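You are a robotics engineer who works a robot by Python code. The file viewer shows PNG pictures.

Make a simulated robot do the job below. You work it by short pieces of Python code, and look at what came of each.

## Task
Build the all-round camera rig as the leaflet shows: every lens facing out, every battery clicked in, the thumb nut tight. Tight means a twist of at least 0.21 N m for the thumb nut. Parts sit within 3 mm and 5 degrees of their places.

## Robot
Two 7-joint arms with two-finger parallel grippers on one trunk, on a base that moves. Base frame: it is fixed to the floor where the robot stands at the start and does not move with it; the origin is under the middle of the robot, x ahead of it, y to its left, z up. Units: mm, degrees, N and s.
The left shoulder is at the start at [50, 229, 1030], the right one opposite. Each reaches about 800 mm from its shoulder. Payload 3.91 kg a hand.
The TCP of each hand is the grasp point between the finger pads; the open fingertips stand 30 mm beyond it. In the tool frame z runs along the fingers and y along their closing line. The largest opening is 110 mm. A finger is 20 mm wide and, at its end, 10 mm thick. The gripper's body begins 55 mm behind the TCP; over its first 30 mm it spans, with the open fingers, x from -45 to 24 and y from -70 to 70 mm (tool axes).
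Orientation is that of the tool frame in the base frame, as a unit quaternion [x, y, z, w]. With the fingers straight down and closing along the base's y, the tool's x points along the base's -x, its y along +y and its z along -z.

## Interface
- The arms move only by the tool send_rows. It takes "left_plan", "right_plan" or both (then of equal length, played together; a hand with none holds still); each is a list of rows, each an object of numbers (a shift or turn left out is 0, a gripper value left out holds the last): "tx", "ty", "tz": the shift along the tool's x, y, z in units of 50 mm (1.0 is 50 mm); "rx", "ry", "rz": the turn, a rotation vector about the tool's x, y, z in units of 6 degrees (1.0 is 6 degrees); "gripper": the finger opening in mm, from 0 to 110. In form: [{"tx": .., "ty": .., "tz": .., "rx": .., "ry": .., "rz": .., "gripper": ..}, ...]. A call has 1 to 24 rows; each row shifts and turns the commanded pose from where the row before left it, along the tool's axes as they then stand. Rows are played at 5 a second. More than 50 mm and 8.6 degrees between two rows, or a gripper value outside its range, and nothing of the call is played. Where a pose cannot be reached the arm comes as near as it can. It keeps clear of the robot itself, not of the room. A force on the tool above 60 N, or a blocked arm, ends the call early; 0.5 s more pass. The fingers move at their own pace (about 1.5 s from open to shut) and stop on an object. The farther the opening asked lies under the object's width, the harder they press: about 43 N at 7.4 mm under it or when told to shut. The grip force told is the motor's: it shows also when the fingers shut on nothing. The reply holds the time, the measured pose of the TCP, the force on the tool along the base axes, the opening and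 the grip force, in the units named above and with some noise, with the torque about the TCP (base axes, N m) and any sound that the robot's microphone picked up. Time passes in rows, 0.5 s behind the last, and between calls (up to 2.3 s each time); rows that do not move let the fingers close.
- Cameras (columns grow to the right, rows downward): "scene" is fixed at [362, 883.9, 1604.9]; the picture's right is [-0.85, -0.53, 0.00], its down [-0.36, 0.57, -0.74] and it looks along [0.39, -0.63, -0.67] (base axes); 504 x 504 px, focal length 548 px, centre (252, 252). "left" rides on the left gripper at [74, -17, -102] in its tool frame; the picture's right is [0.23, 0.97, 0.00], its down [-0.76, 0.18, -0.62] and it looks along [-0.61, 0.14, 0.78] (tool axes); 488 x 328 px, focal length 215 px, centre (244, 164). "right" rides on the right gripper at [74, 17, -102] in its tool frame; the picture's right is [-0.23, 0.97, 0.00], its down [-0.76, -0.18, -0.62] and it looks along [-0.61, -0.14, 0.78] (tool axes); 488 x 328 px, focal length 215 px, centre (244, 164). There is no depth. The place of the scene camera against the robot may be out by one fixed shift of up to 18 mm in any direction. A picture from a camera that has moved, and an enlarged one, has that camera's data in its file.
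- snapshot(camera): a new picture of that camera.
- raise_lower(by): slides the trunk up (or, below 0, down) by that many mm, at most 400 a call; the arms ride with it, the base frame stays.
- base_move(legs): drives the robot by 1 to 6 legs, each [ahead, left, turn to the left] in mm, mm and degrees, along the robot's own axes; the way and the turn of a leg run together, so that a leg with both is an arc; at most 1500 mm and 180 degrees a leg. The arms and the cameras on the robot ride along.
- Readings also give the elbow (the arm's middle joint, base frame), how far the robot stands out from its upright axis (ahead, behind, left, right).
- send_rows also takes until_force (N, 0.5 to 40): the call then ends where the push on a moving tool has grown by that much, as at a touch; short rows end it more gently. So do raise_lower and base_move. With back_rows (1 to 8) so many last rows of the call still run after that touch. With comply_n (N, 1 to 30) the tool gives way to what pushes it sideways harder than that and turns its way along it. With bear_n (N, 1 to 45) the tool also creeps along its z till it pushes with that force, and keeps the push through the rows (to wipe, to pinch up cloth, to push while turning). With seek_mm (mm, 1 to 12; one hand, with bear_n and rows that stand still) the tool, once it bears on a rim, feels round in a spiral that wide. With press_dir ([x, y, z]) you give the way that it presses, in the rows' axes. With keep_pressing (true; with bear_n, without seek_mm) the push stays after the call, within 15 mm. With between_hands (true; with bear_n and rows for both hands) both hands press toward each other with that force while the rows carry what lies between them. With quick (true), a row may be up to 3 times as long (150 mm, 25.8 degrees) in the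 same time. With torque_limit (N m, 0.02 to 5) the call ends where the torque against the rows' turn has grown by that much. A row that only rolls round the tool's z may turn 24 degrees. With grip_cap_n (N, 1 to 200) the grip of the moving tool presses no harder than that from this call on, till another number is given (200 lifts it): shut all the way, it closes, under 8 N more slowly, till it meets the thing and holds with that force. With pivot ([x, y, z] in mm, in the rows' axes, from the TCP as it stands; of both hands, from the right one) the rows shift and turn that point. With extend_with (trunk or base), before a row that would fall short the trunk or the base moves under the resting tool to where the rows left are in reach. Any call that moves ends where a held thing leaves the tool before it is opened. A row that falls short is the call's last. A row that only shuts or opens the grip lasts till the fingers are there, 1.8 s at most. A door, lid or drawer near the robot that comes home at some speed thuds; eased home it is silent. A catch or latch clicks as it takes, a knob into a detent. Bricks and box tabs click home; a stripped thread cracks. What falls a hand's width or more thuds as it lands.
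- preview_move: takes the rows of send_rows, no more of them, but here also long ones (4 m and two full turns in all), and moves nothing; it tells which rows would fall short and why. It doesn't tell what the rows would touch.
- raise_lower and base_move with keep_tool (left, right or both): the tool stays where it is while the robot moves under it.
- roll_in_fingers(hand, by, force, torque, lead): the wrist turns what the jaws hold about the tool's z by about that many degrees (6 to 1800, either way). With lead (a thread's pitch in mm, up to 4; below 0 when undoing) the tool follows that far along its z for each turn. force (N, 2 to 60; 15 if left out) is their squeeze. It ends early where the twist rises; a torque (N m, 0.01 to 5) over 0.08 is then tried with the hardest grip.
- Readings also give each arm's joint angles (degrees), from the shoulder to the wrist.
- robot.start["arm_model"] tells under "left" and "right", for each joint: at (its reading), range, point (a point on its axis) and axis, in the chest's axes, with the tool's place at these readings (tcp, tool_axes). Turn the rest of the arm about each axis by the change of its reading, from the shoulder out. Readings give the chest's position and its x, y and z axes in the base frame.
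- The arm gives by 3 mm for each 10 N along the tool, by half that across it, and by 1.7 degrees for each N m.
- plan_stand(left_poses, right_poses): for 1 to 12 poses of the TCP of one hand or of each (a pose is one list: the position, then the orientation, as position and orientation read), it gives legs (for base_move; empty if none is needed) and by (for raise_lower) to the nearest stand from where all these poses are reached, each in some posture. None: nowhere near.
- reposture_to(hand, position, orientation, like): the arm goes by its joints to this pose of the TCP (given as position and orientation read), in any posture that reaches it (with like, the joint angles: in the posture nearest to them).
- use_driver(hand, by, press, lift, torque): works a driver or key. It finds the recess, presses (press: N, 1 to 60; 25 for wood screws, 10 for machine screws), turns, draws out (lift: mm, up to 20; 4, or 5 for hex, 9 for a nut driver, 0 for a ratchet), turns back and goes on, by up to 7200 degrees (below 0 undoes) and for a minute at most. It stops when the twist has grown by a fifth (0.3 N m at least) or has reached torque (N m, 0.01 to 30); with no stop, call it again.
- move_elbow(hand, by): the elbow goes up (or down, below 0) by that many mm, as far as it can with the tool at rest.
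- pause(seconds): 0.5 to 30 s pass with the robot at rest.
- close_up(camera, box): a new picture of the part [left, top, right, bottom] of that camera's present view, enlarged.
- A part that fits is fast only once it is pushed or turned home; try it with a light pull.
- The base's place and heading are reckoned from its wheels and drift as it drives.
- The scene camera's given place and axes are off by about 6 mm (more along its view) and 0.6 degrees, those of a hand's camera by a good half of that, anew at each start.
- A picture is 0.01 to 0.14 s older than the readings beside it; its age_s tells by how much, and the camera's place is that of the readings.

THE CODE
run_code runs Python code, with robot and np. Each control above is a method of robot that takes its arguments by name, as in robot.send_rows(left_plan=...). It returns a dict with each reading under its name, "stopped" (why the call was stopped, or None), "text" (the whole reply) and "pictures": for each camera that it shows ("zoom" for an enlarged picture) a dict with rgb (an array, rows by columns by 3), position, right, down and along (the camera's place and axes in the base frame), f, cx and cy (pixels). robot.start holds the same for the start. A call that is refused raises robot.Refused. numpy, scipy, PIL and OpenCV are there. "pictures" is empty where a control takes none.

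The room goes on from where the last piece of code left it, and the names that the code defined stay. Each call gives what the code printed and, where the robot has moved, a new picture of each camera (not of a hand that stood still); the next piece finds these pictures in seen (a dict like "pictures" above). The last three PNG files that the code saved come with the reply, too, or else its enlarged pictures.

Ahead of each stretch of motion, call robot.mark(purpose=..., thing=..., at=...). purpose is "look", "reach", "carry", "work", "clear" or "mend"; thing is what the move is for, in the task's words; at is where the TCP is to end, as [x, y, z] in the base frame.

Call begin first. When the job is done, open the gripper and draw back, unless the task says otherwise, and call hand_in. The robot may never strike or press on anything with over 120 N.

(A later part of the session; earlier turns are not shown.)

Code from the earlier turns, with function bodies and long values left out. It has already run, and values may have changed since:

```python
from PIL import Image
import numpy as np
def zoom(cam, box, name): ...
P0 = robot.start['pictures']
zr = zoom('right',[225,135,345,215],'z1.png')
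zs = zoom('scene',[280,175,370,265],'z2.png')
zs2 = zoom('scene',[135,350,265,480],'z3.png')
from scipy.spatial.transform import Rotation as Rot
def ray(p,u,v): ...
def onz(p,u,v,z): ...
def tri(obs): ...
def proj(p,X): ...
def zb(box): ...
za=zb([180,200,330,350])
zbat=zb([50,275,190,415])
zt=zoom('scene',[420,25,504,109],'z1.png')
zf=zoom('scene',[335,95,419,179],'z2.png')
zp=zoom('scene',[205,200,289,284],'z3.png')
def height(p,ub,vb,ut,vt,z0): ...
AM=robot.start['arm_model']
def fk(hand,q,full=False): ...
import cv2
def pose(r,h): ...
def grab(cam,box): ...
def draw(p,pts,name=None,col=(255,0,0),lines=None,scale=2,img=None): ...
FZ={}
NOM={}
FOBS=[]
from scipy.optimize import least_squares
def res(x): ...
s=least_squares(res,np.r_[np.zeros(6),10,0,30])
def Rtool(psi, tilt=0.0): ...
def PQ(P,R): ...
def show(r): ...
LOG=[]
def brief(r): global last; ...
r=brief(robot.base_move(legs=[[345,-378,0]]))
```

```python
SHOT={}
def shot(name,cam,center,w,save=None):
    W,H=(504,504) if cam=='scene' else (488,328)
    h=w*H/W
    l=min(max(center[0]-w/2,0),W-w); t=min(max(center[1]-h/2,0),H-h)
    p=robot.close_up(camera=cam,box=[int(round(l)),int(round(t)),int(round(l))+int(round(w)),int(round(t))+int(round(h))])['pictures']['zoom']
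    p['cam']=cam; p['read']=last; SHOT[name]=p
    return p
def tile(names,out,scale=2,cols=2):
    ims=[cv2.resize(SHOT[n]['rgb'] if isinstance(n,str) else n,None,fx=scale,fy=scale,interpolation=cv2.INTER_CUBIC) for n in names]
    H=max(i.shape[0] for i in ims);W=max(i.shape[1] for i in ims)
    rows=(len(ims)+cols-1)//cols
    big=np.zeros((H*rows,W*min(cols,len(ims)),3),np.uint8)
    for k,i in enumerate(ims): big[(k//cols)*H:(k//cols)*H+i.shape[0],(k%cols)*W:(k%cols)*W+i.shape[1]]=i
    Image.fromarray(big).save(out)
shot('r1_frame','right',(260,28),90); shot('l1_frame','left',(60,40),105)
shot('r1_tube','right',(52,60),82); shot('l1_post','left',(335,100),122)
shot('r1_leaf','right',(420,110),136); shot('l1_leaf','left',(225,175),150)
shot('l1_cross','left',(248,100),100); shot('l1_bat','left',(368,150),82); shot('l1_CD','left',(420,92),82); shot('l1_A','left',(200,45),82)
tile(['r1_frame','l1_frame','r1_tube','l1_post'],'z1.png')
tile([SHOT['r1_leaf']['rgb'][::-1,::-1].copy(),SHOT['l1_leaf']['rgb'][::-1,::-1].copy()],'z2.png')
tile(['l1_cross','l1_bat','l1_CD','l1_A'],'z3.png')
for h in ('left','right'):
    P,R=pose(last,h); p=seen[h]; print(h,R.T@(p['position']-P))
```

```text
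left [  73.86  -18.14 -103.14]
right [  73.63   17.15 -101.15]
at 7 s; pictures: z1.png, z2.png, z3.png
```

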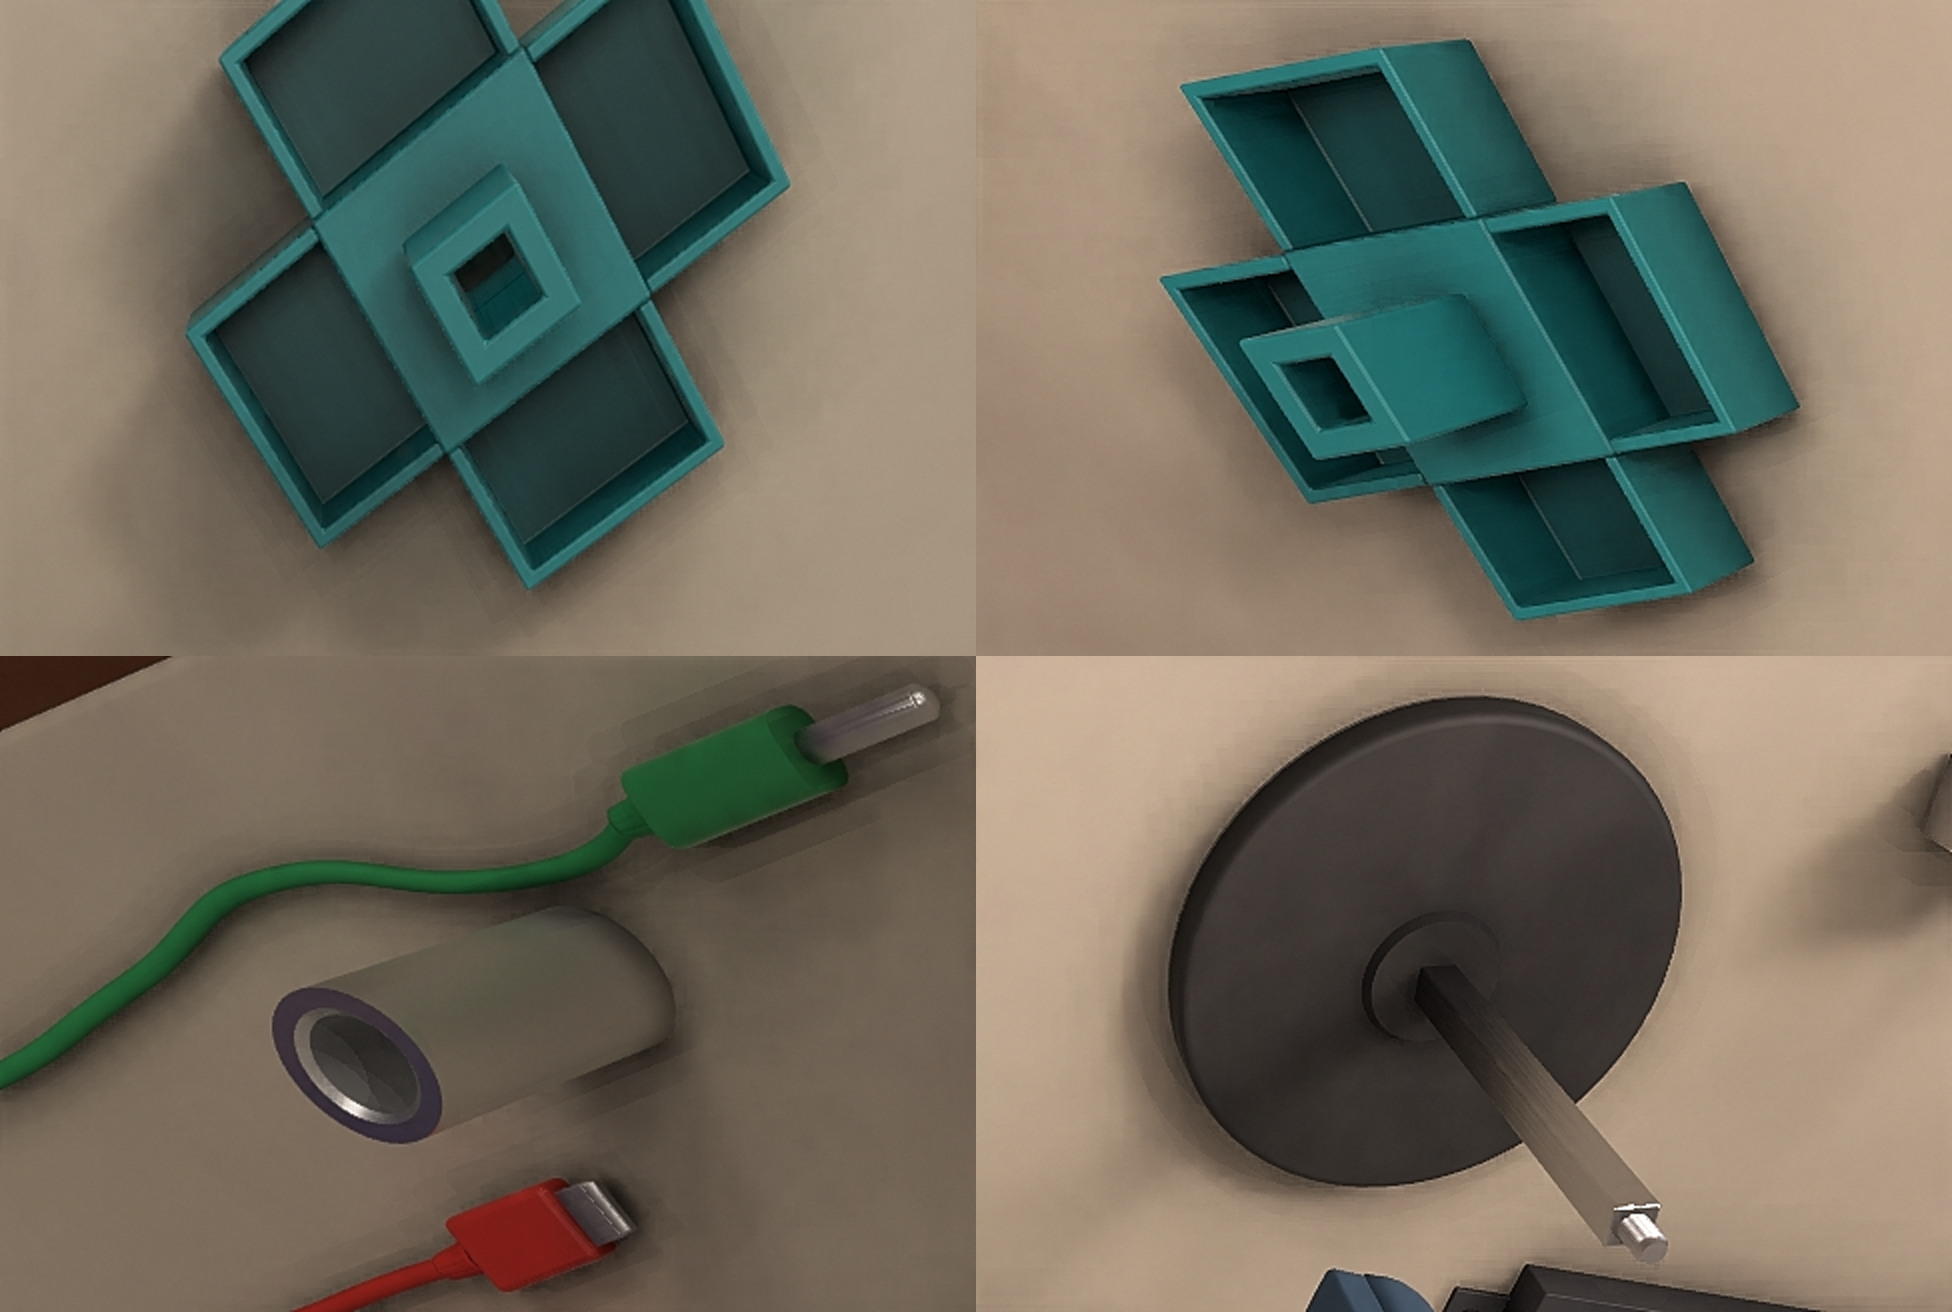

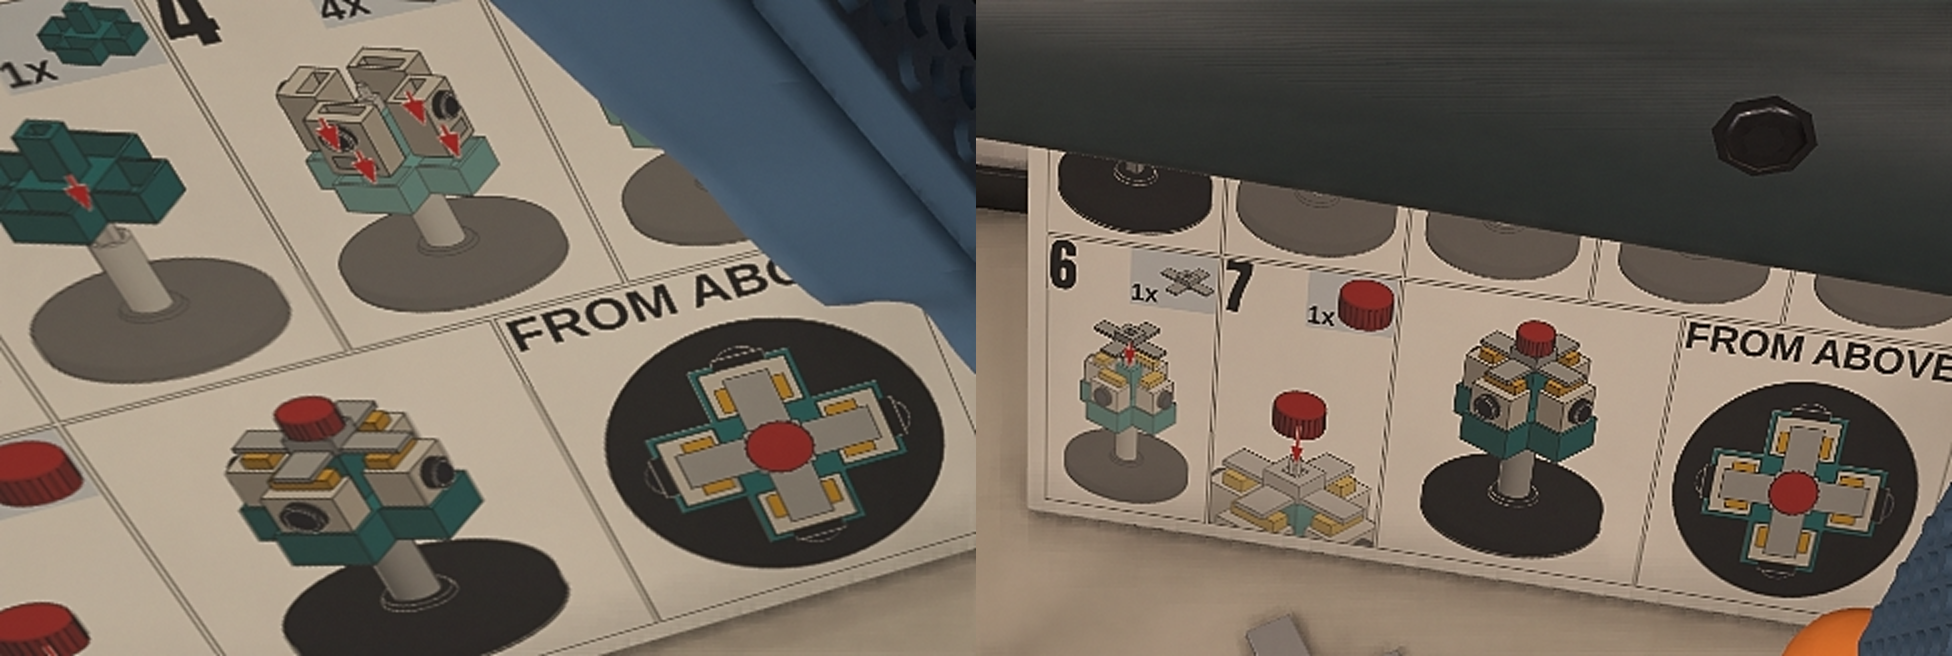

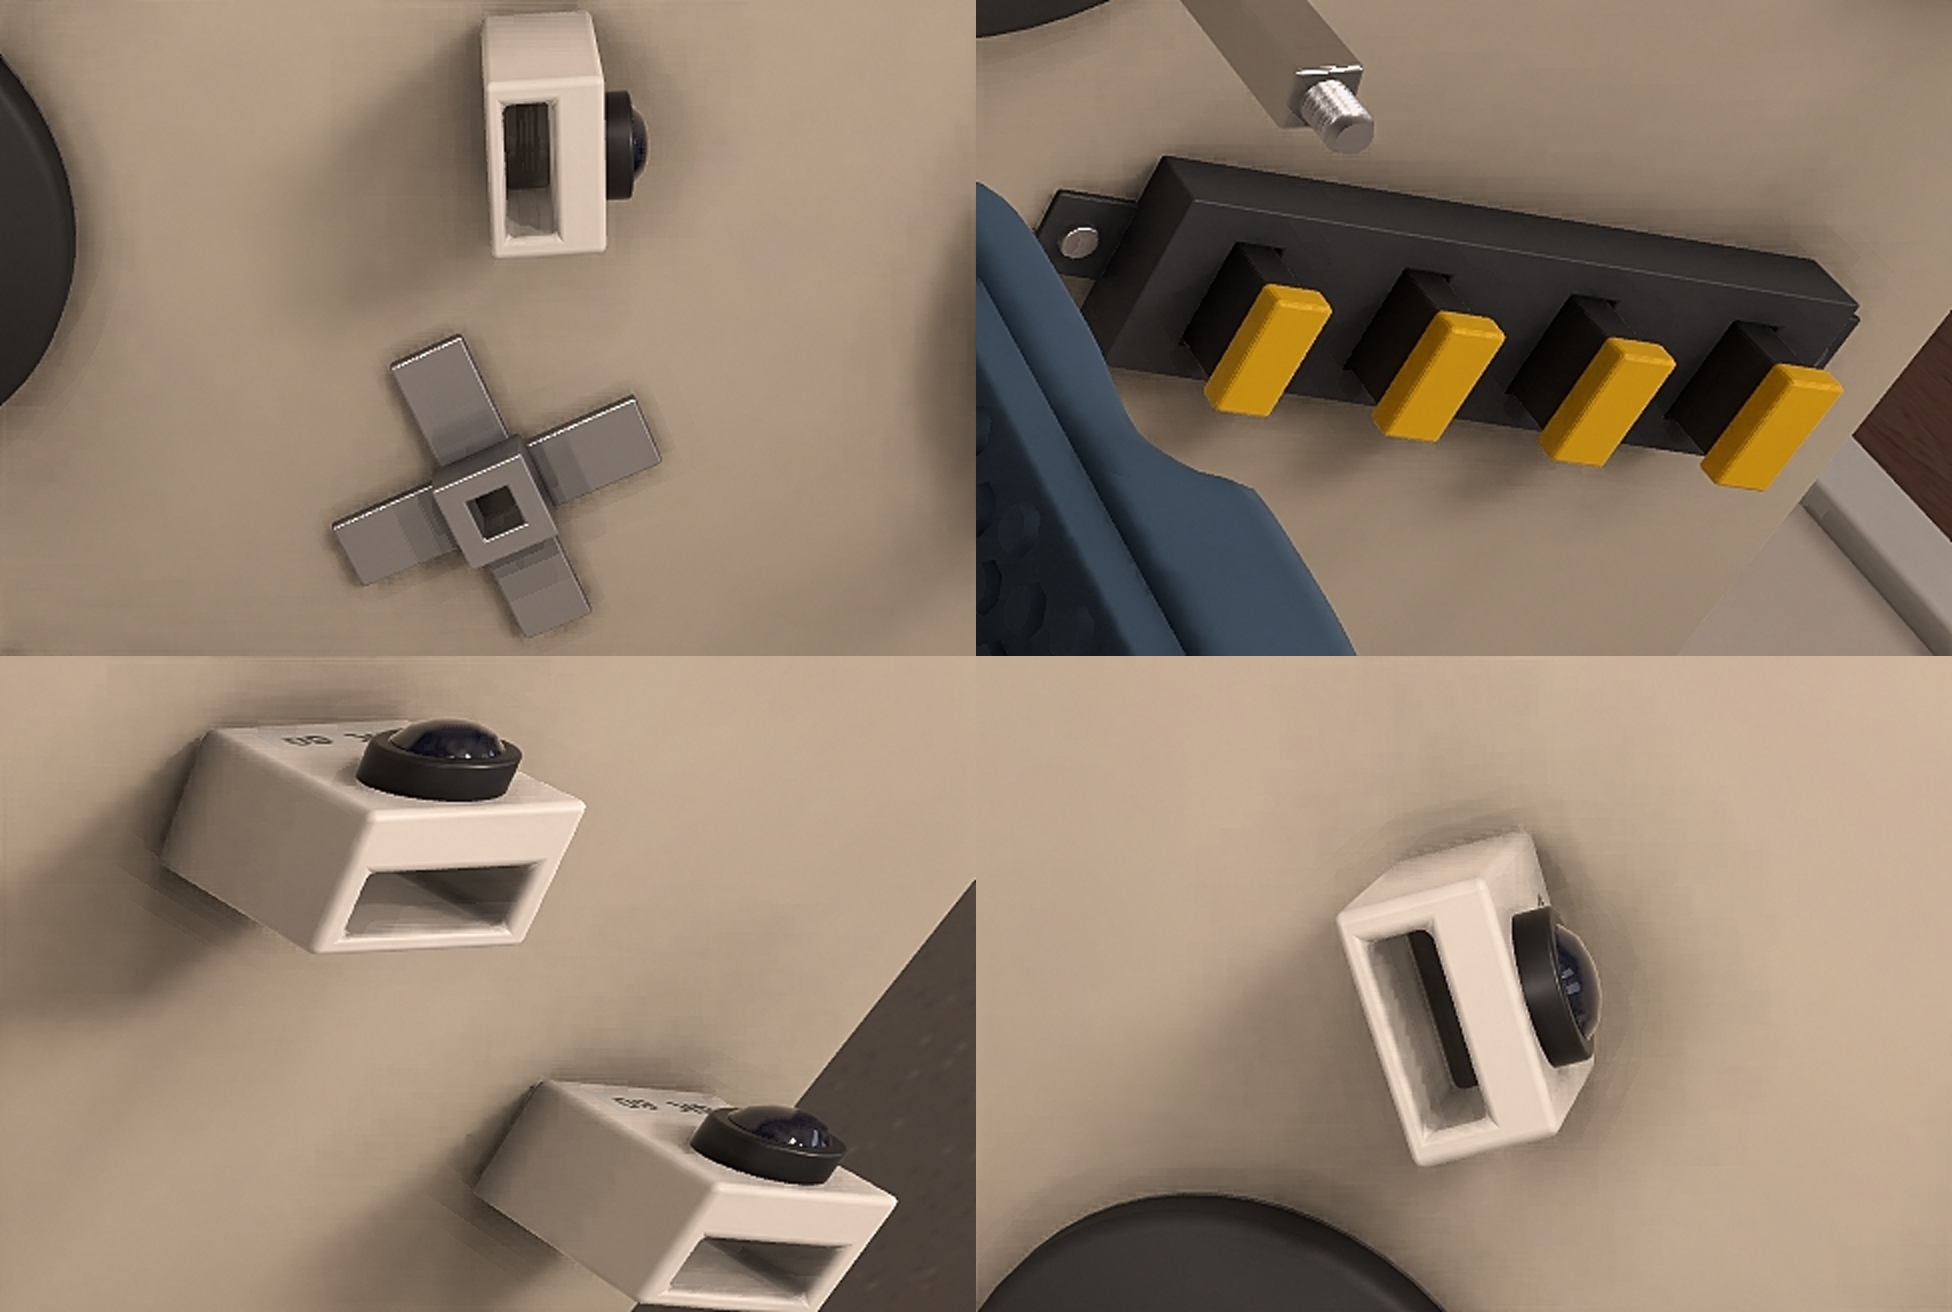

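```python
MOUNT={}
for h,sg in (('left',-1),('right',1)):
    al=np.array([-0.607,-sg*0.1418,0.7819]);al/=np.linalg.norm(al)
    rt=np.array([-sg*0.2274,0.9738,0]);rt-=al*(al@rt);rt/=np.linalg.norm(rt)
    MOUNT[h]=(np.array([74.1,sg*17.2,-102.2]),np.array([rt,np.cross(al,rt),al]).T)
def Rz(a): 
    a=np.radians(a); return np.array([[np.cos(a),-np.sin(a),0],[np.sin(a),np.cos(a),0],[0,0,1]])
def rv(v): return Rot.from_rotvec(np.radians(v)).as_matrix()
def camC(p):
    C=np.array([p['right'],p['down'],p['along']]).T; u,s,vt=np.linalg.svd(C); return u@vt
def tcp_of(p,h):
    R=camC(p)@MOUNT[h][1].T; return np.array(p['position'])-R@MOUNT[h][0],R
PAR={}   # name -> value ; PRI name -> (mean,sigma)
PRI={}
def par(n,v,s):
    PAR[n]=np.array(v,float); PRI[n]=(np.array(v,float),np.array(s,float)*np.ones_like(np.array(v,float)))
par('m_left',[0]*6,[3.5]*3+[.4]*3); par('m_right',[0]*6,[3.5]*3+[.4]*3); par('m_scene',[0]*6,[12]*3+[.7]*3)
par('fing',[9.6,0,30],[.5,.3,.3])
STANDS={0:np.array([0,0,0.]),1:np.array([347,-376,0.])}
par('s1',[0,0,0],[5,5,.5])
def cam(p,V=None):
    # corrected camera (world = frame of the stand at the rig, once that is fixed)
    V=V or PAR; c=p['cam']; C=camC(p); o=np.array(p['position'],float); m=V['m_'+c]
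    if c=='scene': o=o+m[:3]; C=rv(m[3:])@C
    else:
        P,R=tcp_of(p,c); e=V.get('e_%s_%s'%(c,p.get('t')))
        if e is not None: P=P+e[:3]; R=rv(e[3:])@R
        o=P+R@(MOUNT[c][0]+m[:3]); C=R@rv(m[3:])@MOUNT[c][1]
        s=V.get('s%d'%p['stand'])
        if s is not None:
            B=STANDS[p['stand']]; o=Rz(s[2])@(o-B)+B+np.r_[s[:2],0]; C=Rz(s[2])@C
    return dict(position=o,right=C[:,0],down=C[:,1],along=C[:,2],f=p['f'],cx=p['cx'],cy=p['cy'],rgb=p['rgb'])
def camtool(p,V=None):
    V=V or PAR; c=p['cam']; m=V['m_'+c]; C=rv(m[3:])@MOUNT[c][1]
    return dict(position=MOUNT[c][0]+m[:3],right=C[:,0],down=C[:,1],along=C[:,2],f=p['f'],cx=p['cx'],cy=p['cy'],rgb=p['rgb'])
for n,p in SHOT.items(): p['stand']=1; p['t']=7.0
for n,p in dict(s_frame=zf,s_tube=zt,s_post=zp,s_stand=za,s_bat=zbat,s_AB=zs,s_CD=zs2).items(): p['cam']='scene'; SHOT[n]=p
zr.update(cam='right',stand=0,t=0.0); SHOT['r0_AB']=zr
OBS=[] # (shot, func(V)->point, u, v, sigma_px)
def obs(n,fn,u,v,k=None,s=1.2):
    if k is not None: u=(u-976*(k%2))/2-0.25; v=(v-656*(k//2))/2-0.25
    OBS.append((n,fn,u,v,s))
def solve(verbose=True,free=None):
    names=[n for n in PAR if free is None or n in free]; sz=[PAR[n].size for n in names]; ix=np.cumsum([0]+sz)
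    def un(x):
        V=dict(PAR); V.update({n:x[ix[i]:ix[i+1]] for i,n in enumerate(names)}); return V
    def f(x):
        V=un(x); cs={}; out=[]
        for n,fn,u,v,s in OBS:
            if n not in cs: cs[n]=cam(SHOT[n],V)
            out.append((proj(cs[n],fn(V))-[u,v])/s)
        for h,s,xs,op,a,b in FOBS:
            m=V['m_'+h]; g=V['fing']; c=(rv(m[3:])@MOUNT[h][1]).T@(np.array([xs*g[0],s*(op/2+g[1]),g[2]])-MOUNT[h][0]-m[:3])
            out.append([(c[0]/c[2]-a)/0.002,(c[1]/c[2]-b)/0.002])
        for n in names: out.append((V[n]-PRI[n][0])/PRI[n][1])
        return np.concatenate(out)
    s=least_squares(f,np.concatenate([PAR[n] for n in names]),loss='soft_l1',f_scale=2,x_scale='jac')
    PAR.update(un(s.x)); sd=np.sqrt(np.diag(np.linalg.pinv(s.jac.T@s.jac)))
    if verbose:
        for i,n in enumerate(names): print(n,PAR[n],'+-',sd[ix[i]:ix[i+1]])
        e=s.fun[:2*len(OBS)].reshape(-1,2); print('rms',np.sqrt((e**2).mean()),'worst',[(i,OBS[i][0],e[i]) for i in np.argsort(-np.abs(e).max(1))[:6]])
par('T',[880],[20])
par('frame0',[743,-305,22],[50,50,10]); par('fdim',[24.3,57,29,11.2,70],[3]*5)
def fr(kind,sx,sy,name='frame0'):
    def fn(V):
        a,b,h,c,hc=V['fdim']; x,y,w=V[name][:3]; z=V['T'][0] if name=='frame0' else V[name][3]
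        L={'X':(b,a,h),'Y':(a,b,h),'Xb':(b,a,0),'Yb':(a,b,0),'in':(a,a,h),'col':(c,c,hc),'colb':(c,c,h)}[kind]
        return np.array([x,y,z])+Rz(w)@np.array([sx*L[0],sy*L[1],L[2]])
    return fn
for kind,sx,sy,u,v in [('Y',1,1,180,293),('Y',-1,1,303,302),('X',-1,1,384,268),('X',-1,-1,384,210),('Y',-1,-1,306,165),('Y',1,-1,190,155),('X',1,-1,110,185),('X',1,1,104,244),('Yb',1,1,171,354),('Yb',-1,1,293,366),('Xb',-1,1,373,331),('Xb',1,1,96,305),('col',1,1,231,147),('col',-1,1,288,151),('col',-1,-1,290,124),('col',1,-1,233,120)]:
    obs('s_frame',fr(kind,sx,sy),u,v)
for kind,sx,sy,u,v in [('X',-1,-1,221,62),('Y',-1,-1,187,332),('Y',1,-1,321,548),('X',1,-1,529,590),('X',1,1,724,444),('Y',1,1,790,183),('col',-1,-1,412,266),('col',-1,1,514,182),('col',1,1,580,302),('col',1,-1,478,383)]:
    obs('r1_frame',fr(kind,sx,sy),u,v,0)
for kind,sx,sy,u,v in [('X',-1,-1,1181,86),('X',-1,1,1381,49),('Xb',-1,1,1470,39),('Y',-1,1,1615,197),('Yb',-1,1,1686,181),('Yb',1,1,1800,407),('Y',1,1,1735,432),('X',1,1,1690,593),('Xb',1,1,1754,563),('X',1,-1,1517,620),('Y',1,-1,1310,503),('Y',-1,-1,1160,278),('col',-1,-1,1240,342),('col',-1,1,1337,326),('col',1,1,1410,444),('col',1,-1,1314,460)]:
    obs('l1_frame',fr(kind,sx,sy),u,v,1)
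par('cdim',[13,20,54],[3]*3)
for n,v in dict(A=[677,-6,115],B=[720,128,107.5],C=[631,494,196],D=[681,617,186.6]).items(): par('cam'+n,v,[50,50,10])
def cm(n,sf,sl,top):
    def fn(V):
        d=V['cdim']; x,y,w=V['cam'+n]; return np.array([x,y,V['T'][0]])+Rz(w)@np.array([sf*d[0],sl*d[1],top*d[2]])
    return fn
# sl=+1: left of the lens direction
for n,sf,sl,top,u,v in [('A',-1,-1,1,345,86),('A',-1,1,1,455,92),('A',1,1,1,456,133),('A',1,-1,1,343,125),('A',1,1,0,438,252),('A',1,-1,0,329,245),('B',-1,-1,1,78,232),('B',-1,1,1,189,249),('B',1,1,1,177,298),('B',1,-1,1,60,279),('B',1,1,0,167,416)]: obs('s_AB',cm(n,sf,sl,top),u,v,s=2)
for n,sf,sl,top,u,v in [('D',-1,1,1,86,229),('D',1,1,1,146,253),('D',1,-1,1,85,346),('D',-1,-1,1,25,320),('C',-1,1,1,381,54),('C',1,1,1,445,68),('C',1,-1,1,415,153),('C',-1,-1,1,347,137),('C',1,-1,0,418,236),('D',1,-1,0,108,425)]: obs('s_CD',cm(n,sf,sl,top),u,v,s=2)
for n,sf,sl,top,u,v in [('A',1,1,1,128,201),('A',1,-1,1,175,243),('A',-1,1,1,91,226),('A',1,1,0,125,134),('B',1,1,0,371,147)]: obs('r0_AB',cm(n,sf,sl,top),u,v,s=2)
for n,sf,sl,top,u,v in [('B',-1,1,1,484,82),('B',1,1,1,602,74),('B',1,-1,1,607,251),('B',-1,-1,1,493,259),('B',1,1,0,590,10)]: obs('l1_cross',cm(n,sf,sl,top),u,v,0,s=2)
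for n,sf,sl,top,u,v in [('A',-1,1,1,1337,915),('A',1,1,1,1482,877),('A',1,-1,1,1559,1134),('A',-1,-1,1,1419,1168),('A',1,1,0,1528,830)]: obs('l1_A',cm(n,sf,sl,top),u,v,3,s=2)
for n,sf,sl,top,u,v in [('C',1,1,1,372,812),('C',1,-1,1,588,802),('C',-1,-1,1,525,944),('C',-1,1,1,313,953),('C',1,1,0,210,728),('C',-1,1,0,160,864),('D',1,1,1,720,1184),('D',1,-1,1,899,1198),('D',1,1,0,543,1079),('D',-1,1,0,474,1192)]: obs('l1_CD',cm(n,sf,sl,top),u,v,2,s=2)
def pt(n): return lambda V:V[n]
par('tubetop',[707,-829,948],50); obs('s_tube',pt('tubetop'),216.5,156); obs('r1_tube',pt('tubetop'),357,1065,2)
par('studtop',[722,337,1070],50); obs('s_post',pt('studtop'),222,149); obs('l1_bat',pt('studtop'),1356,137,1); obs('l1_post',pt('studtop'),1653,1249,3)
par('hub',[826,148,898],50); obs('s_post',pt('hub'),273.5,143); obs('l1_cross',pt('hub'),497,512,0)
solve()
```

```text
m_left [ 2.89 -0.19 -3.74 -0.08 -0.07 -0.28] +- [0.58 0.37 0.85 0.09 0.14 0.12]
m_right [-4.7   0.19  4.32 -0.17  0.11  0.44] +- [0.56 0.59 0.83 0.19 0.16 0.12]
m_scene [ 3.88 -6.1  -5.28  0.74 -0.04  0.22] +- [4.72 3.45 3.27 0.11 0.14 0.29]
fing [ 9.59  0.05 29.99] +- [0.13 0.29 0.3 ]
s1 [1.57 0.52 0.1 ] +- [2.68 2.05 0.28]
T [861.65] +- [2.3]
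frame0 [ 753.27 -303.39   21.47] +- [3.06 2.22 0.31]
fdim [24.2  56.56 28.99 11.44 71.11] +- [0.13 0.22 0.34 0.11 0.45]
cdim [13.25 20.29 55.62] +- [0.16 0.16 0.5 ]
camA [684.98  -2.64 115.77] +- [2.47 1.3  0.64]
camB [728.02 129.5  107.36] +- [2.67 1.18 0.79]
camC [639.42 494.52 196.13] +- [3.33 1.81 0.64]
camD [690.39 617.08 187.92] +- [3.93 2.35 0.76]
tubetop [ 712.68 -795.52  932.04] +- [4.79 5.64 3.13]
studtop [ 730.66  337.11 1056.44] +- [3.11 1.18 1.74]
hub [837.89 145.79 876.18] +- [3.17 1.55 2.52]
rms 0.5514459845768047 worst [(np.int64(55), 's_CD', array([1.71, 1.38])), (np.int64(29), 'l1_frame', array([-1.6 ,  0.51])), (np.int64(1), 's_frame', array([-0.23,  1.58])), (np.int64(53), 's_CD', array([-0.64, -1.51])), (np.int64(16), 'r1_frame', array([-1.15, -1.5 ])), (np.int64(2), 's_frame', array([0.37, 1.28]))]
at 7 s; pictures: none, as the robot has not moved
```

```python
def meas(h):
    # measured TCP pose: mean of the reading and of the hand camera's place where a fresh picture is at hand
    P,R=pose(last,h); p=last.get('pictures',{}).get(h)
    if p is None: p=robot.snapshot(camera=h)['pictures'][h]
    P2,R2=tcp_of(p,h)
    return (P+P2)/2, Rot.from_matrix([R,R2]).mean().as_matrix()
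def angs(R):
    y=R[:,1]; psi=np.degrees(np.arctan2(-y[0],y[1])); z=Rz(-psi)@R[:,2]
    return psi, np.degrees(np.arctan2(z[0],-z[2])), np.degrees(np.arcsin(y[2]))
def dense(keys,rnd=60):
    # keys: list of (P,R); corners are rounded
    Ps=[np.array(k[0],float) for k in keys]; Rs=[k[1] for k in keys]; out=[]
    def at(i,s):
        d=Rot.from_matrix(Rs[i].T@Rs[i+1]).as_rotvec()
        return Ps[i]+(Ps[i+1]-Ps[i])*s, Rs[i]@Rot.from_rotvec(d*s).as_matrix()
    def mix(a,b,s):
        return a[0]+(b[0]-a[0])*s, a[1]@Rot.from_rotvec(Rot.from_matrix(a[1].T@b[1]).as_rotvec()*s).as_matrix()
    n=len(keys)-1; L=[max(np.linalg.norm(Ps[i+1]-Ps[i]),1e-6) for i in range(n)]
    rn=rnd if hasattr(rnd,'__len__') else [rnd]*n
    a=[0]+[min(.5,rn[i-1]/L[i]) for i in range(1,n)]; b=[min(.5,rn[i]/L[i]) for i in range(n-1)]+[0]
    for i in range(n):
        for s in np.linspace(a[i],1-b[i],30): out.append(at(i,s))
        if i<n-1:
            A=at(i,1-b[i]);B=at(i+1,a[i+1]);M=(Ps[i+1],Rs[i+1])
            for s in np.linspace(0,1,22)[1:-1]: out.append(mix(mix(A,M,s),mix(M,B,s),s))
    return out,mix
def length(D,v,w):
    return np.r_[0,np.cumsum([max(np.linalg.norm(b[0]-a[0])/v,np.degrees(Rot.from_matrix(a[1].T@b[1]).magnitude())/w) for a,b in zip(D[:-1],D[1:])])]
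def prof(N):
    w=np.array([min(1,(i+1)/2.5,(N-i)/3.2) for i in range(N)]); return np.cumsum(w)/w.sum(), w.max()/w.sum()
def need(keys,v=46,w=8.2,rnd=60):
    D,_=dense(keys,rnd); L=length(D,v,w)[-1]; N=1
    while prof(N)[1]*L>1: N+=1
    return N
def rows_for(keys,N=None,grip=None,v=46,w=8.2,rnd=60,gfrom=0):
    D,mix=dense(keys,rnd); s=length(D,v,w); N=N or need(keys,v,w,rnd); rows=[]; cur=D[0]
    for k,f in enumerate(prof(N)[0]):
        x=f*s[-1]; i=min(max(np.searchsorted(s,x)-1,0),len(D)-2); nx=mix(D[i],D[i+1],min(1,(x-s[i])/max(s[i+1]-s[i],1e-9)))
        if k==N-1: nx=D[-1]
        t=cur[1].T@(nx[0]-cur[0])/50; r=np.degrees(Rot.from_matrix(cur[1].T@nx[1]).as_rotvec())/6
        row=dict(tx=t[0],ty=t[1],tz=t[2],rx=r[0],ry=r[1],rz=r[2]); row={a:round(float(b),5) for a,b in row.items()}
        if grip is not None and k>=gfrom: row['gripper']=float(grip)
        rows.append(row); cur=nx
    return rows
def plan(left=None,right=None,gl=None,gr=None,v=46,w=8.2,rnd=60,gfl=0,gfr=0):
    K={h:[meas(h)]+k for h,k in (('left',left),('right',right)) if k}
    N=max(need(k,v,w,rnd) for k in K.values())
    global GOAL; GOAL={h:k[-1] for h,k in K.items()}
    return {h+'_plan':rows_for(k,N,gl if h=='left' else gr,v,w,rnd,gfl if h=='left' else gfr) for h,k in K.items()}
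def go(pl,**kw):
    N=len(next(iter(pl.values()))); nc=(N+23)//24; per=(N+nc-1)//nc
    for i in range(0,N,per):
        r=robot.send_rows(**{k:v[i:i+per] for k,v in pl.items()},**kw)
        if r['stopped']: break
    brief(r)
    for h in GOAL:
        P,R=meas(h); print('  err',h,P-GOAL[h][0],np.degrees(Rot.from_matrix(R@GOAL[h][1].T).as_rotvec()),'angs',np.round(angs(R),2))
    return r
def prev(pl):
    N=len(next(iter(pl.values())))
    if N>24:
        def merge(rows):
            out=[]
            for i in range(0,len(rows),2):
                P=np.zeros(3);R=np.eye(3)
                for r in rows[i:i+2]:
                    P=P+R@np.array([r['tx'],r['ty'],r['tz']]);R=R@rv(np.array([r['rx'],r['ry'],r['rz']])*6)
                w=np.degrees(Rot.from_matrix(R).as_rotvec())/6
                out.append(dict(tx=P[0],ty=P[1],tz=P[2],rx=w[0],ry=w[1],rz=w[2]))
            return out
        pl={k:merge(v) for k,v in pl.items()}
    print(N,'rows:',robot.preview_move(**pl)['text'])
def toarm(X,stand):
    s=PAR.get('s%d'%stand)
    if s is None: return np.array(X,float)
    B=STANDS[stand]; return Rz(-s[2])@(np.array(X,float)-B-np.r_[s[:2],0])+B
Rt=Rtool(-15,50); tt=toarm(PAR['tubetop'],1); Gt=tt-[0,0,22]-Rt[:,2]*15
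ff=toarm(np.r_[PAR['frame0'][:2],PAR['T'][0]+71],1); Rf=Rtool(21.4)
pl=plan(right=[(Gt-Rt[:,2]*150+[30,0,40],Rtool(-13,44)),(Gt-Rt[:,2]*65,Rt)],left=[(ff+[-10,20,220],Rtool(18)),(ff+[0,0,70],Rf)],gl=50,gr=60,rnd=100)
prev(pl)
```

```text
16 rows: left hand would fall short: row 12, 13, 14, 15, 16 (row 12: joint 1, 2 at its end (1 is at the shoulder); short by 14.0 mm and 1.0 degrees; another posture of the arm reaches the last pose; with extend_with the robot looks for a place from which the rows are in reach)
right hand would fall short: row 9, 10, 11, 12, 13, 14, 15, 16 (row 9: joint 4 at its end (1 is at the shoulder); short by 43.0 mm and 4.0 degrees; another posture of the arm reaches the last pose; with extend_with the robot looks for a place from which the rows are in reach)
at 7 s; pictures: scene
```

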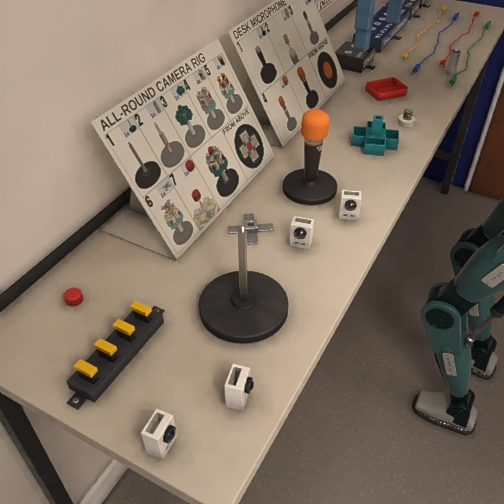

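```python
LIM=np.array(AM['left']['range'])
def _R(ax,a):
    c,s=np.cos(np.radians(a)),np.sin(np.radians(a)); x,y,z=ax
    K=np.array([[0,-z,y],[z,0,-x],[-y,x,0]]); return np.eye(3)+s*K+(1-c)*K@K
AX={'left':[(0,-1,0),(1,0,0),(0,0,1),(0,-1,0),(0,0,1),(0,-1,0),(0,0,1)],'right':[(0,-1,0),(-1,0,0),(0,0,-1),(0,-1,0),(0,0,-1),(0,-1,0),(0,0,-1)]}
RT0=np.diag([-1.,1,-1])
def FK(h,q):
    A=AX[h]; Sh=np.array([50,229 if h=='left' else -229,0.])
    R3=_R(A[0],q[0])@_R(A[1],q[1])@_R(A[2],q[2]); E=Sh+R3@[20,0,-310]; R4=R3@_R(A[3],q[3]); Wr=E+R4@[-20,0,-300]
    R7=R4@_R(A[4],q[4])@_R(A[5],q[5])@_R(A[6],q[6]); return Wr+R7@[0,0,-190],R7@RT0,E,Wr
def IKall(h,P,R,chest,head=0,step=5):
    P=Rz(-head)@(np.array(P,float)-chest); R=Rz(-head)@R; sg=1 if h=='left' else -1
    Sh=np.array([50,229*sg,0.]); Wr=P-R[:,2]*190; d=Wr-Sh; D=np.linalg.norm(d); a=np.hypot(310,20);b=np.hypot(300,20)
    c=(D*D-a*a-b*b)/(2*a*b)
    if abs(c)>1: return []
    q4=np.degrees(np.arccos(c)+np.arctan2(20,310)+np.arctan2(20,300)); R4=_R((0,-1,0),q4)
    v=np.array([20,0,-310])+R4@[-20,0,-300]; Rb=Rot.align_vectors([d],[v])[0].as_matrix(); out=[]
    for sw in np.arange(0,360,step):
        R3=_R(d/D,sw)@Rb; e=Rot.from_matrix(R3).as_euler('YXZ',degrees=True)
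        Rw=(R3@R4).T@R@RT0; g=Rot.from_matrix(Rw).as_euler('ZYZ',degrees=True)
        for e1 in (e,np.array([e[0]+180,180-e[1],e[2]+180])):
            for g1 in (g,np.array([g[0]+180,-g[1],g[2]+180])):
                q=np.array([-e1[0],sg*e1[1],sg*e1[2],q4,sg*g1[0],-g1[1],sg*g1[2]]); q=(q+180)%360-180
                m=min((q-LIM[:,0]).min(),(LIM[:,1]-q).min())
                if m>0: out.append((m,q,Rz(head)@(Sh+R3@[20,0,-310])+chest))
    return sorted(out,key=lambda t:-t[0])
ch=np.array(last['chest position'])
for h in ('left','right'): print(FK(h,last[h+'_joint angles'])[0]+ch,last[h+'_position'])
def best(h,P,R,ch,head=0,n=1,tag=''):
    s=IKall(h,P,R,ch,head)
    for br in (1,-1):
        t=[x for x in s if x[1][5]*br>0]
        if t: print(tag,h,'br',br,'m %.0f'%t[0][0],np.round(t[0][1]),'elb',np.round(t[0][2]),'n',len(t))
        else: print(tag,h,'br',br,'none')
import warnings; warnings.filterwarnings('ignore')
for psi in (-15,0,15,30):
    R=Rtool(psi,50)
    best('right',tt-[0,0,22]-R[:,2]*80,R,ch,tag='pre %d'%psi); best('right',tt-[0,0,22]-R[:,2]*15,R,ch,tag='grip %d'%psi)
best('left',ff+[0,0,70],Rf,ch); best('left',ff,Rf,ch)
ch2=np.array([375,260,1228.])
for psi in (0,20,45):
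    R=Rtool(psi,50)
    for z in (1115,930): best('right',np.array([731,337,z])-R[:,2]*15,R,ch2,tag='post %d %d'%(psi,z))
```

```text
[ 649.94   84.22 1314.43] [648.7, 85.3, 1315.1]
[ 762.05 -345.12 1348.74] [761.2, -344.4, 1349.1]
pre -15 right br 1 m 1 [ -26.    1.   40.  143. -151.   72.  170.] elb [ 275. -621.  942.] n 42
pre -15 right br -1 m 1 [-29.   4.  38. 143.  29. -70.  -5.] elb [ 262. -640.  950.] n 60
grip -15 right br 1 m 7 [-57. 137. -20. 131. 157.  64. -14.] elb [ 592. -822. 1333.] n 26
grip -15 right br -1 m 13 [-23.   8.  31. 131.  23. -63.  -4.] elb [ 292. -660.  940.] n 50
pre 0 right br 1 m 7 [ -28.    9.   48.  137. -129.   73.  156.] elb [ 266. -666.  953.] n 67
pre 0 right br -1 m 7 [-28.   9.  48. 137.  51. -73. -24.] elb [ 266. -666.  953.] n 67
grip 0 right br 1 m 17 [ -20.    8.   39.  127. -137.   69.  153.] elb [ 306. -662.  936.] n 53
grip 0 right br -1 m 17 [-23.  12.  37. 127.  44. -66. -23.] elb [ 294. -679.  944.] n 66
pre 15 right br 1 m 17 [ -25.   15.   53.  127. -113.   80.  140.] elb [ 282. -702.  956.] n 68
pre 15 right br -1 m 17 [-25.  15.  53. 127.  67. -80. -40.] elb [ 282. -702.  956.] n 49
grip 15 right br 1 m 24 [ -21.   16.   41.  120. -120.   72.  140.] elb [ 306. -704.  948.] n 69
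grip 15 right br -1 m 24 [-21.  16.  41. 120.  60. -72. -40.] elb [ 306. -704.  948.] n 66
pre 30 right br 1 m 28 [ -0. 118. -63. 116.  56.  30.  21.] elb [ 407. -887. 1357.] n 68
pre 30 right br -1 m 28 [  86.  118. -117.  116.  132.  -27.  -71.] elb [ 267. -887. 1227.] n 51
grip 30 right br 1 m 32 [ -18.   22.   42.  112. -109.   81.  126.] elb [ 325. -732.  954.] n 72
grip 30 right br -1 m 32 [-18.  22.  42. 112.  71. -81. -54.] elb [ 325. -732.  954.] n 52
 left br 1 m 36 [  96.   28. -104.  108.  -88.   78.  -79.] elb [ 679.  -19. 1254.] n 20
 left br -1 m 36 [  96.   28. -104.  108.   92.  -78.  101.] elb [ 679.  -19. 1254.] n 20
 left br 1 m 39 [  87.   27. -106.  105.  -97.   74.  -79.] elb [ 682.  -25. 1207.] n 22
 left br -1 m 39 [  87.   27. -106.  105.   83.  -74.  101.] elb [ 682.  -25. 1207.] n 22
post 0 1115 right br 1 m 16 [ 114.   -7.  -99.  120. -115.   98.  -53.] elb [ 704.   87. 1352.] n 16
post 0 1115 right br -1 m 16 [114.  -7. -99. 120.  65. -98. 127.] elb [ 704.   87. 1352.] n 16
post 0 930 right br 1 m 17 [  11.   -6.  -68.  111.  142.   97. -123.] elb [492.  80. 929.] n 24
post 0 930 right br -1 m 17 [ 11.  -6. -68. 111. -38. -97.  57.] elb [492.  80. 929.] n 32
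post 20 1115 right br 1 m 15 [ 145.   -7. -116.  129. -116.   55.  -49.] elb [ 609.   86. 1472.] n 24
post 20 1115 right br -1 m 15 [ 145.   -7. -116.  129.   64.  -55.  131.] elb [ 609.   86. 1472.] n 24
post 20 930 right br 1 m 15 [  -7.   -8.  -53.  120.  148.   75. -157.] elb [402.  87. 923.] n 22
post 20 930 right br -1 m 24 [  78.    2. -117.  120.   17.  -90.  111.] elb [ 727.   36. 1155.] n 36
post 45 1115 right br 1 m 10 [ 152.   -3. -131.  134. -153.   29.  -38.] elb [ 581.   61. 1495.] n 29
post 45 1115 right br -1 m 10 [ 159.   -9. -134.  134.   14.  -26.  161.] elb [ 547.   93. 1507.] n 38
post 45 930 right br 1 none
post 45 930 right br -1 m 20 [  87.   12. -124.  124.   10.  -61.  102.] elb [ 731.  -15. 1203.] n 38
at 7 s; pictures: none, as the robot has not moved
```

```python
Tz=862; PX=np.array([731,337.])
def pk(a,r): return PX+r*np.array([np.cos(np.radians(a)),np.sin(np.radians(a))])
KEY=[('right','tubeHi',np.r_[PX,1115]-Rtool(10,50)[:,2]*15,Rtool(10,50)),('right','tubeLo',np.r_[PX,930]-Rtool(10,50)[:,2]*15,Rtool(10,50)),
('right','A',[685,-3,925],Rtool(115)),('right','A2',[685,-3,925],Rtool(-65)),('right','B',[728,130,925],Rtool(107)),('right','p289',np.r_[pk(289,40),1090],Rtool(109)),('right','p19',np.r_[pk(19,40),1090],Rtool(19)),('right','p19lo',np.r_[pk(19,40),1020],Rtool(19)),
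('right','cross',[838,146,900],Rtool(37)),('right','crossHi',np.r_[PX,1110],Rtool(19)),
('left','frameHi',np.r_[PX,1150],Rtool(19)),('left','C',[639,495,925],Rtool(16)),('left','D',[690,617,925],Rtool(8)),('left','p199',np.r_[pk(199,40),1090],Rtool(19)),('left','p109',np.r_[pk(109,40),1090],Rtool(-71)),
('left','bat',[850,463,935],Rtool(-86)),('left','b289',np.r_[pk(289,36),1110],Rtool(-71)),('left','b19',np.r_[pk(19,36),1110],Rtool(19)),('left','nut',[998,482,897],Rtool(0)),('left','nutHi',np.r_[PX,1100],Rtool(-60))]
def okpost(h,s,ch,hd):
    m,q,E=s; e=Rz(-hd)@(E-ch); sg=1 if h=='left' else -1
    return q[5]<0 and q[1]<85 and (e[1]*sg>215 or e[0]>220) and E[2]>960
for bx,by,bz,hd in [(375,337,1228,0),(375,337,1275,0),(365,300,1228,0),(340,337,1228,-10),(375,337,1170,0)]:
    c=np.array([bx,by,bz],float); o=[]
    for h,n,P,R in KEY:
        s=[x for x in IKall(h,P,R,c,hd,step=10) if okpost(h,x,c,hd)]
        o.append('%s:%s'%(n,'%.0f'%s[0][0] if s else '-'))
        if (bx,by,bz)==(375,337,1228) and s: print('   ',h,n,np.round(s[0][1]),np.round(s[0][2]))
    print((bx,by,bz,hd),' '.join(o))
for psi in (15,25,35):
    R=Rtool(psi,50)
    for d in (80,15):
        s=[x for x in IKall('right',tt-[0,0,22]-R[:,2]*d,R,ch,0,step=15) if x[1][5]<0 and x[1][1]<90]
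        print(psi,d,[(np.round(x[1]).astype(int).tolist(),int(x[2][2])) for x in sorted(s,key=lambda x:x[2][2])])
```

```text
right tubeHi [ 146.    1. -120.  139.   65.  -61.  137.] [ 607.  122. 1480.]
    right tubeLo [  91.    2. -129.  128.   24.  -92.  133.] [ 736.  110. 1221.]
    right A [ 73.  84. -97. 128.  73. -73. -68.] [ 476. -198. 1210.]
    right A2 [ 73.  84. -97. 128.  73. -73. 112.] [ 476. -198. 1210.]
    right B [  97.   51. -123.  123.   79.  -65.  -34.] [ 631. -124. 1244.]
    right p289 [ 122.   19. -115.  112.  115.  -69.  -28.] [ 681.   23. 1381.]
    right p19 [ 109.   13. -101.  100.  107.  -80.   64.] [ 716.   57. 1324.]
    right p19lo [ 101.   12. -105.  101.   98.  -76.   67.] [ 728.   60. 1279.]
    right cross [  80.   41. -102.   96.   80.  -73.   20.] [ 666.  -83. 1182.]
    right crossHi [ 122.   14. -109.  109.  117.  -72.   66.] [ 688.   51. 1383.]
    left frameHi [ 126.   15. -107.  106.  123.  -76.  101.] [ 674.  625. 1404.]
    left C [  36.   47.  -63.  139.   55. -105.   95.] [ 565.  779. 1050.]
    left D [ 21.  65. -38. 130.  63. -94.  60.] [ 491.  842. 1102.]
    left p199 [111.  13. -99. 114. 107. -78. 116.] [ 712.  619. 1336.]
    left p109 [106.  24. -96. 117. 104. -84.  20.] [ 705.  674. 1308.]
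    left bat [  90.   30. -108.   93.   89.  -71.  -23.] [ 702.  707. 1221.]
    left b289 [110.  10. -98. 101. 109. -82.  17.] [ 715.  601. 1333.]
    left b19 [ 121.   15. -111.  103.  118.  -73.   97.] [ 689.  629. 1379.]
    left nut [ 75.   8. -85.  33.  80. -79.  25.] [ 724.  590. 1149.]
    left nutHi [ 113.   16. -101.  109.  109.  -79.   29.] [ 707.  632. 1341.]
(375, 337, 1228, 0) tubeHi:5 tubeLo:16 A:16 A2:16 B:21 p289:32 p19:35 p19lo:35 cross:42 crossHi:35 frameHi:38 C:5 D:14 p199:30 p109:27 bat:39 b289:33 b19:36 nut:31 nutHi:35
(375, 337, 1275, 0) tubeHi:6 tubeLo:22 A:21 A2:21 B:25 p289:31 p19:36 p19lo:35 cross:45 crossHi:34 frameHi:35 C:10 D:18 p199:29 p109:26 bat:40 b289:33 b19:38 nut:16 nutHi:34
(365, 300, 1228, 0) tubeHi:13 tubeLo:21 A:16 A2:16 B:24 p289:36 p19:29 p19lo:29 cross:40 crossHi:32 frameHi:35 C:5 D:17 p199:26 p109:25 bat:38 b289:37 b19:37 nut:26 nutHi:32
(340, 337, 1228, -10) tubeHi:17 tubeLo:26 A:31 A2:31 B:37 p289:32 p19:22 p19lo:23 cross:41 crossHi:27 frameHi:35 C:4 D:13 p199:27 p109:25 bat:41 b289:36 b19:36 nut:35 nutHi:33
(375, 337, 1170, 0) tubeHi:8 tubeLo:10 A:13 A2:13 B:17 p289:35 p19:34 p19lo:35 cross:38 crossHi:38 frameHi:33 C:1 D:10 p199:33 p109:30 bat:39 b289:32 b19:37 nut:34 nutHi:38
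15 80 [([-3, 1, 64, 127, 54, -104, -53], 918), ([9, -4, 71, 127, 44, -114, -62], 922), ([-14, 8, 57, 127, 61, -93, -46], 929), ([-25, 15, 53, 127, 67, -80, -40], 956), ([-36, 24, 49, 127, 72, -68, -35], 996), ([-47, 33, 47, 127, 76, -54, -31], 1046), ([-60, 42, 48, 127, 80, -41, -27], 1104), ([86, 5, 120, 127, -45, -114, -152], 1197), ([98, 12, 126, 127, -54, -103, -161], 1255), ([108, 20, 130, 127, -62, -92, -168], 1305)]
15 15 [([-2, -1, 55, 120, 47, -94, -55], 917), ([9, -8, 63, 120, 38, -103, -65], 923), ([-12, 7, 47, 120, 54, -83, -47], 925), ([21, -12, 73, 120, 28, -110, -77], 943), ([-21, 16, 41, 120, 60, -72, -40], 948), ([34, -15, 84, 120, 16, -115, -90], 976), ([-30, 26, 37, 120, 64, -61, -33], 982), ([-38, 37, 33, 120, 67, -49, -26], 1027), ([-47, 48, 32, 120, 69, -36, -19], 1079), ([72, -8, 116, 120, -24, -112, -133], 1125), ([-59, 59, 33, 120, 68, -24, -10], 1134), ([83, -1, 125, 120, -35, -105, -145], 1180), ([93, 7, 132, 120, -44, -97, -155], 1232), ([102, 16, 138, 120, -52, -87, -164], 1276), ([111, 26, 143, 120, -58, -76, -172], 1311), ([157, 68, 140, 120, -69, -28, 160], 1316)]
25 80 [([-1, 7, 64, 120, 59, -110, -59], 922), ([-12, 13, 58, 120, 68, -98, -53], 934), ([-23, 21, 53, 120, 75, -86, -49], 961), ([-34, 29, 50, 120, 82, -73, -46], 1001), ([-46, 37, 49, 120, 88, -60, -45], 1051), ([-58, 45, 49, 120, 96, -46, -45], 1108), ([97, 15, 123, 120, -63, -105, -165], 1252), ([108, 22, 127, 120, -71, -93, -170], 1302)]
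25 15 [([0, 3, 55, 115, 52, -100, -62], 919), ([11, -3, 64, 115, 42, -110, -71], 924), ([-10, 11, 48, 115, 60, -89, -55], 928), ([-19, 20, 42, 115, 68, -78, -49], 951), ([-28, 29, 38, 115, 74, -66, -45], 986), ([-37, 40, 34, 115, 80, -53, -41], 1031), ([-46, 50, 33, 115, 86, -41, -39], 1083), ([-58, 60, 34, 115, 94, -28, -40], 1138), ([83, 2, 123, 115, -43, -108, -151], 1177), ([93, 9, 130, 115, -53, -99, -159], 1229), ([102, 18, 136, 115, -61, -88, -166], 1274), ([111, 27, 141, 115, -68, -76, -172], 1309)]
35 80 [([-9, 19, 57, 113, 72, -104, -60], 941), ([-20, 26, 53, 113, 81, -91, -57], 968), ([-31, 34, 50, 113, 89, -79, -56], 1007), ([-43, 42, 48, 113, 97, -66, -56], 1056), ([-56, 50, 49, 113, 107, -54, -59], 1111), ([96, 17, 121, 113, -70, -106, -167], 1248), ([107, 24, 126, 113, -79, -94, -171], 1297), ([129, 40, 132, 113, -95, -68, -172], 1363), ([157, 56, 128, 113, -116, -44, -164], 1372), ([142, 48, 132, 113, -105, -56, -169], 1375)]
35 15 [([2, 8, 55, 109, 56, -107, -68], 923), ([-7, 15, 48, 109, 65, -96, -62], 932), ([-16, 24, 42, 109, 74, -84, -58], 955), ([-25, 33, 37, 109, 82, -72, -55], 990), ([-34, 43, 34, 109, 90, -60, -54], 1035), ([-44, 53, 32, 109, 99, -47, -55], 1086), ([-56, 63, 34, 109, 111, -35, -60], 1140), ([82, 4, 121, 109, -51, -111, -156], 1175), ([92, 11, 128, 109, -61, -100, -163], 1226), ([101, 19, 135, 109, -70, -89, -168], 1270), ([110, 28, 140, 109, -78, -77, -172], 1305), ([154, 68, 143, 109, -120, -29, -162], 1315)]
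at 7 s; pictures: none, as the robot has not moved
```

```python
Rt=Rtool(22,50); Gt=tt-[0,0,22]-Rt[:,2]*15
preR=Gt-Rt[:,2]*105; preL=ff+[0,0,80]
def near(h,P,R,like,ch,hd=0):
    s=IKall(h,P,R,ch,hd,step=3); return min(s,key=lambda x:np.linalg.norm(x[1]-like))[1]
qR=near('right',preR,Rt,[-15,14,55,124,65,-95,-50],ch); qL=near('left',preL,Rf,[85,38,-100,108,85,-78,95],ch)
for h,q1 in (('right',qR),('left',qL)):
    q0=np.array(last[h+'_joint angles']); print(h,q1)
    for s in np.linspace(0,1,11):
        P,R,E,Wr=FK(h,q0+(q1-q0)*s); print('  ',np.round(P+ch),R[:,2],np.round(E+ch))
```

```text
right [-16.17  14.7   63.85 124.57  72.68 -99.23 -48.28]
   [ 762. -345. 1349.] [ 0.  0. -1.] [ 653. -590. 1402.]
   [ 713. -263. 1354.] [-0.35  0.53 -0.77] [ 686. -599. 1340.]
   [ 690. -251. 1434.] [-0.59  0.79 -0.17] [ 704. -609. 1271.]
   [ 736. -320. 1518.] [-0.47  0.73  0.5 ] [ 706. -620. 1199.]
   [ 832. -445. 1536.] [-0.05  0.44  0.89] [ 689. -632. 1127.]
   [ 924. -583. 1465.] [0.44 0.13 0.89] [ 656. -644. 1062.]
   [ 966. -701. 1335.] [ 0.8  -0.06  0.6 ] [ 607. -656. 1005.]
   [ 942. -782. 1193.] [ 0.97 -0.1   0.21] [ 545. -668.  962.]
   [ 864. -826. 1080.] [ 0.99 -0.02 -0.14] [ 474. -680.  936.]
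   [ 752. -840. 1012.] [ 0.9   0.13 -0.42] [ 398. -691.  929.]
   [ 625. -831.  987.] [ 0.71  0.29 -0.64] [ 323. -700.  942.]
left [ 90.34  28.83 -95.01 108.35  88.76 -85.31 100.96]
   [ 650.   84. 1314.] [ 0.  0. -1.] [ 375.  119. 1388.]
   [ 654.  106. 1259.] [ 0.01 -0.12 -0.99] [ 372.  142. 1340.]
   [ 669.  105. 1202.] [ 0.01 -0.22 -0.97] [ 383.  157. 1291.]
   [ 691.   82. 1148.] [-0.01 -0.31 -0.95] [ 406.  164. 1246.]
   [ 718.   39. 1104.] [-0.05 -0.37 -0.93] [ 440.  161. 1209.]
   [ 742.  -18. 1072.] [-0.09 -0.39 -0.92] [ 481.  149. 1182.]
   [ 761.  -84. 1050.] [-0.13 -0.37 -0.92] [ 527.  129. 1167.]
   [ 770. -152. 1038.] [-0.15 -0.32 -0.94] [ 573.  102. 1165.]
   [ 770. -215. 1030.] [-0.14 -0.24 -0.96] [ 616.   68. 1176.]
   [ 762. -267. 1022.] [-0.09 -0.13 -0.99] [ 652.   29. 1197.]
   [ 752. -305. 1013.] [ 0. -0. -1.] [ 678.  -14. 1228.]
at 7 s; pictures: none, as the robot has not moved
```

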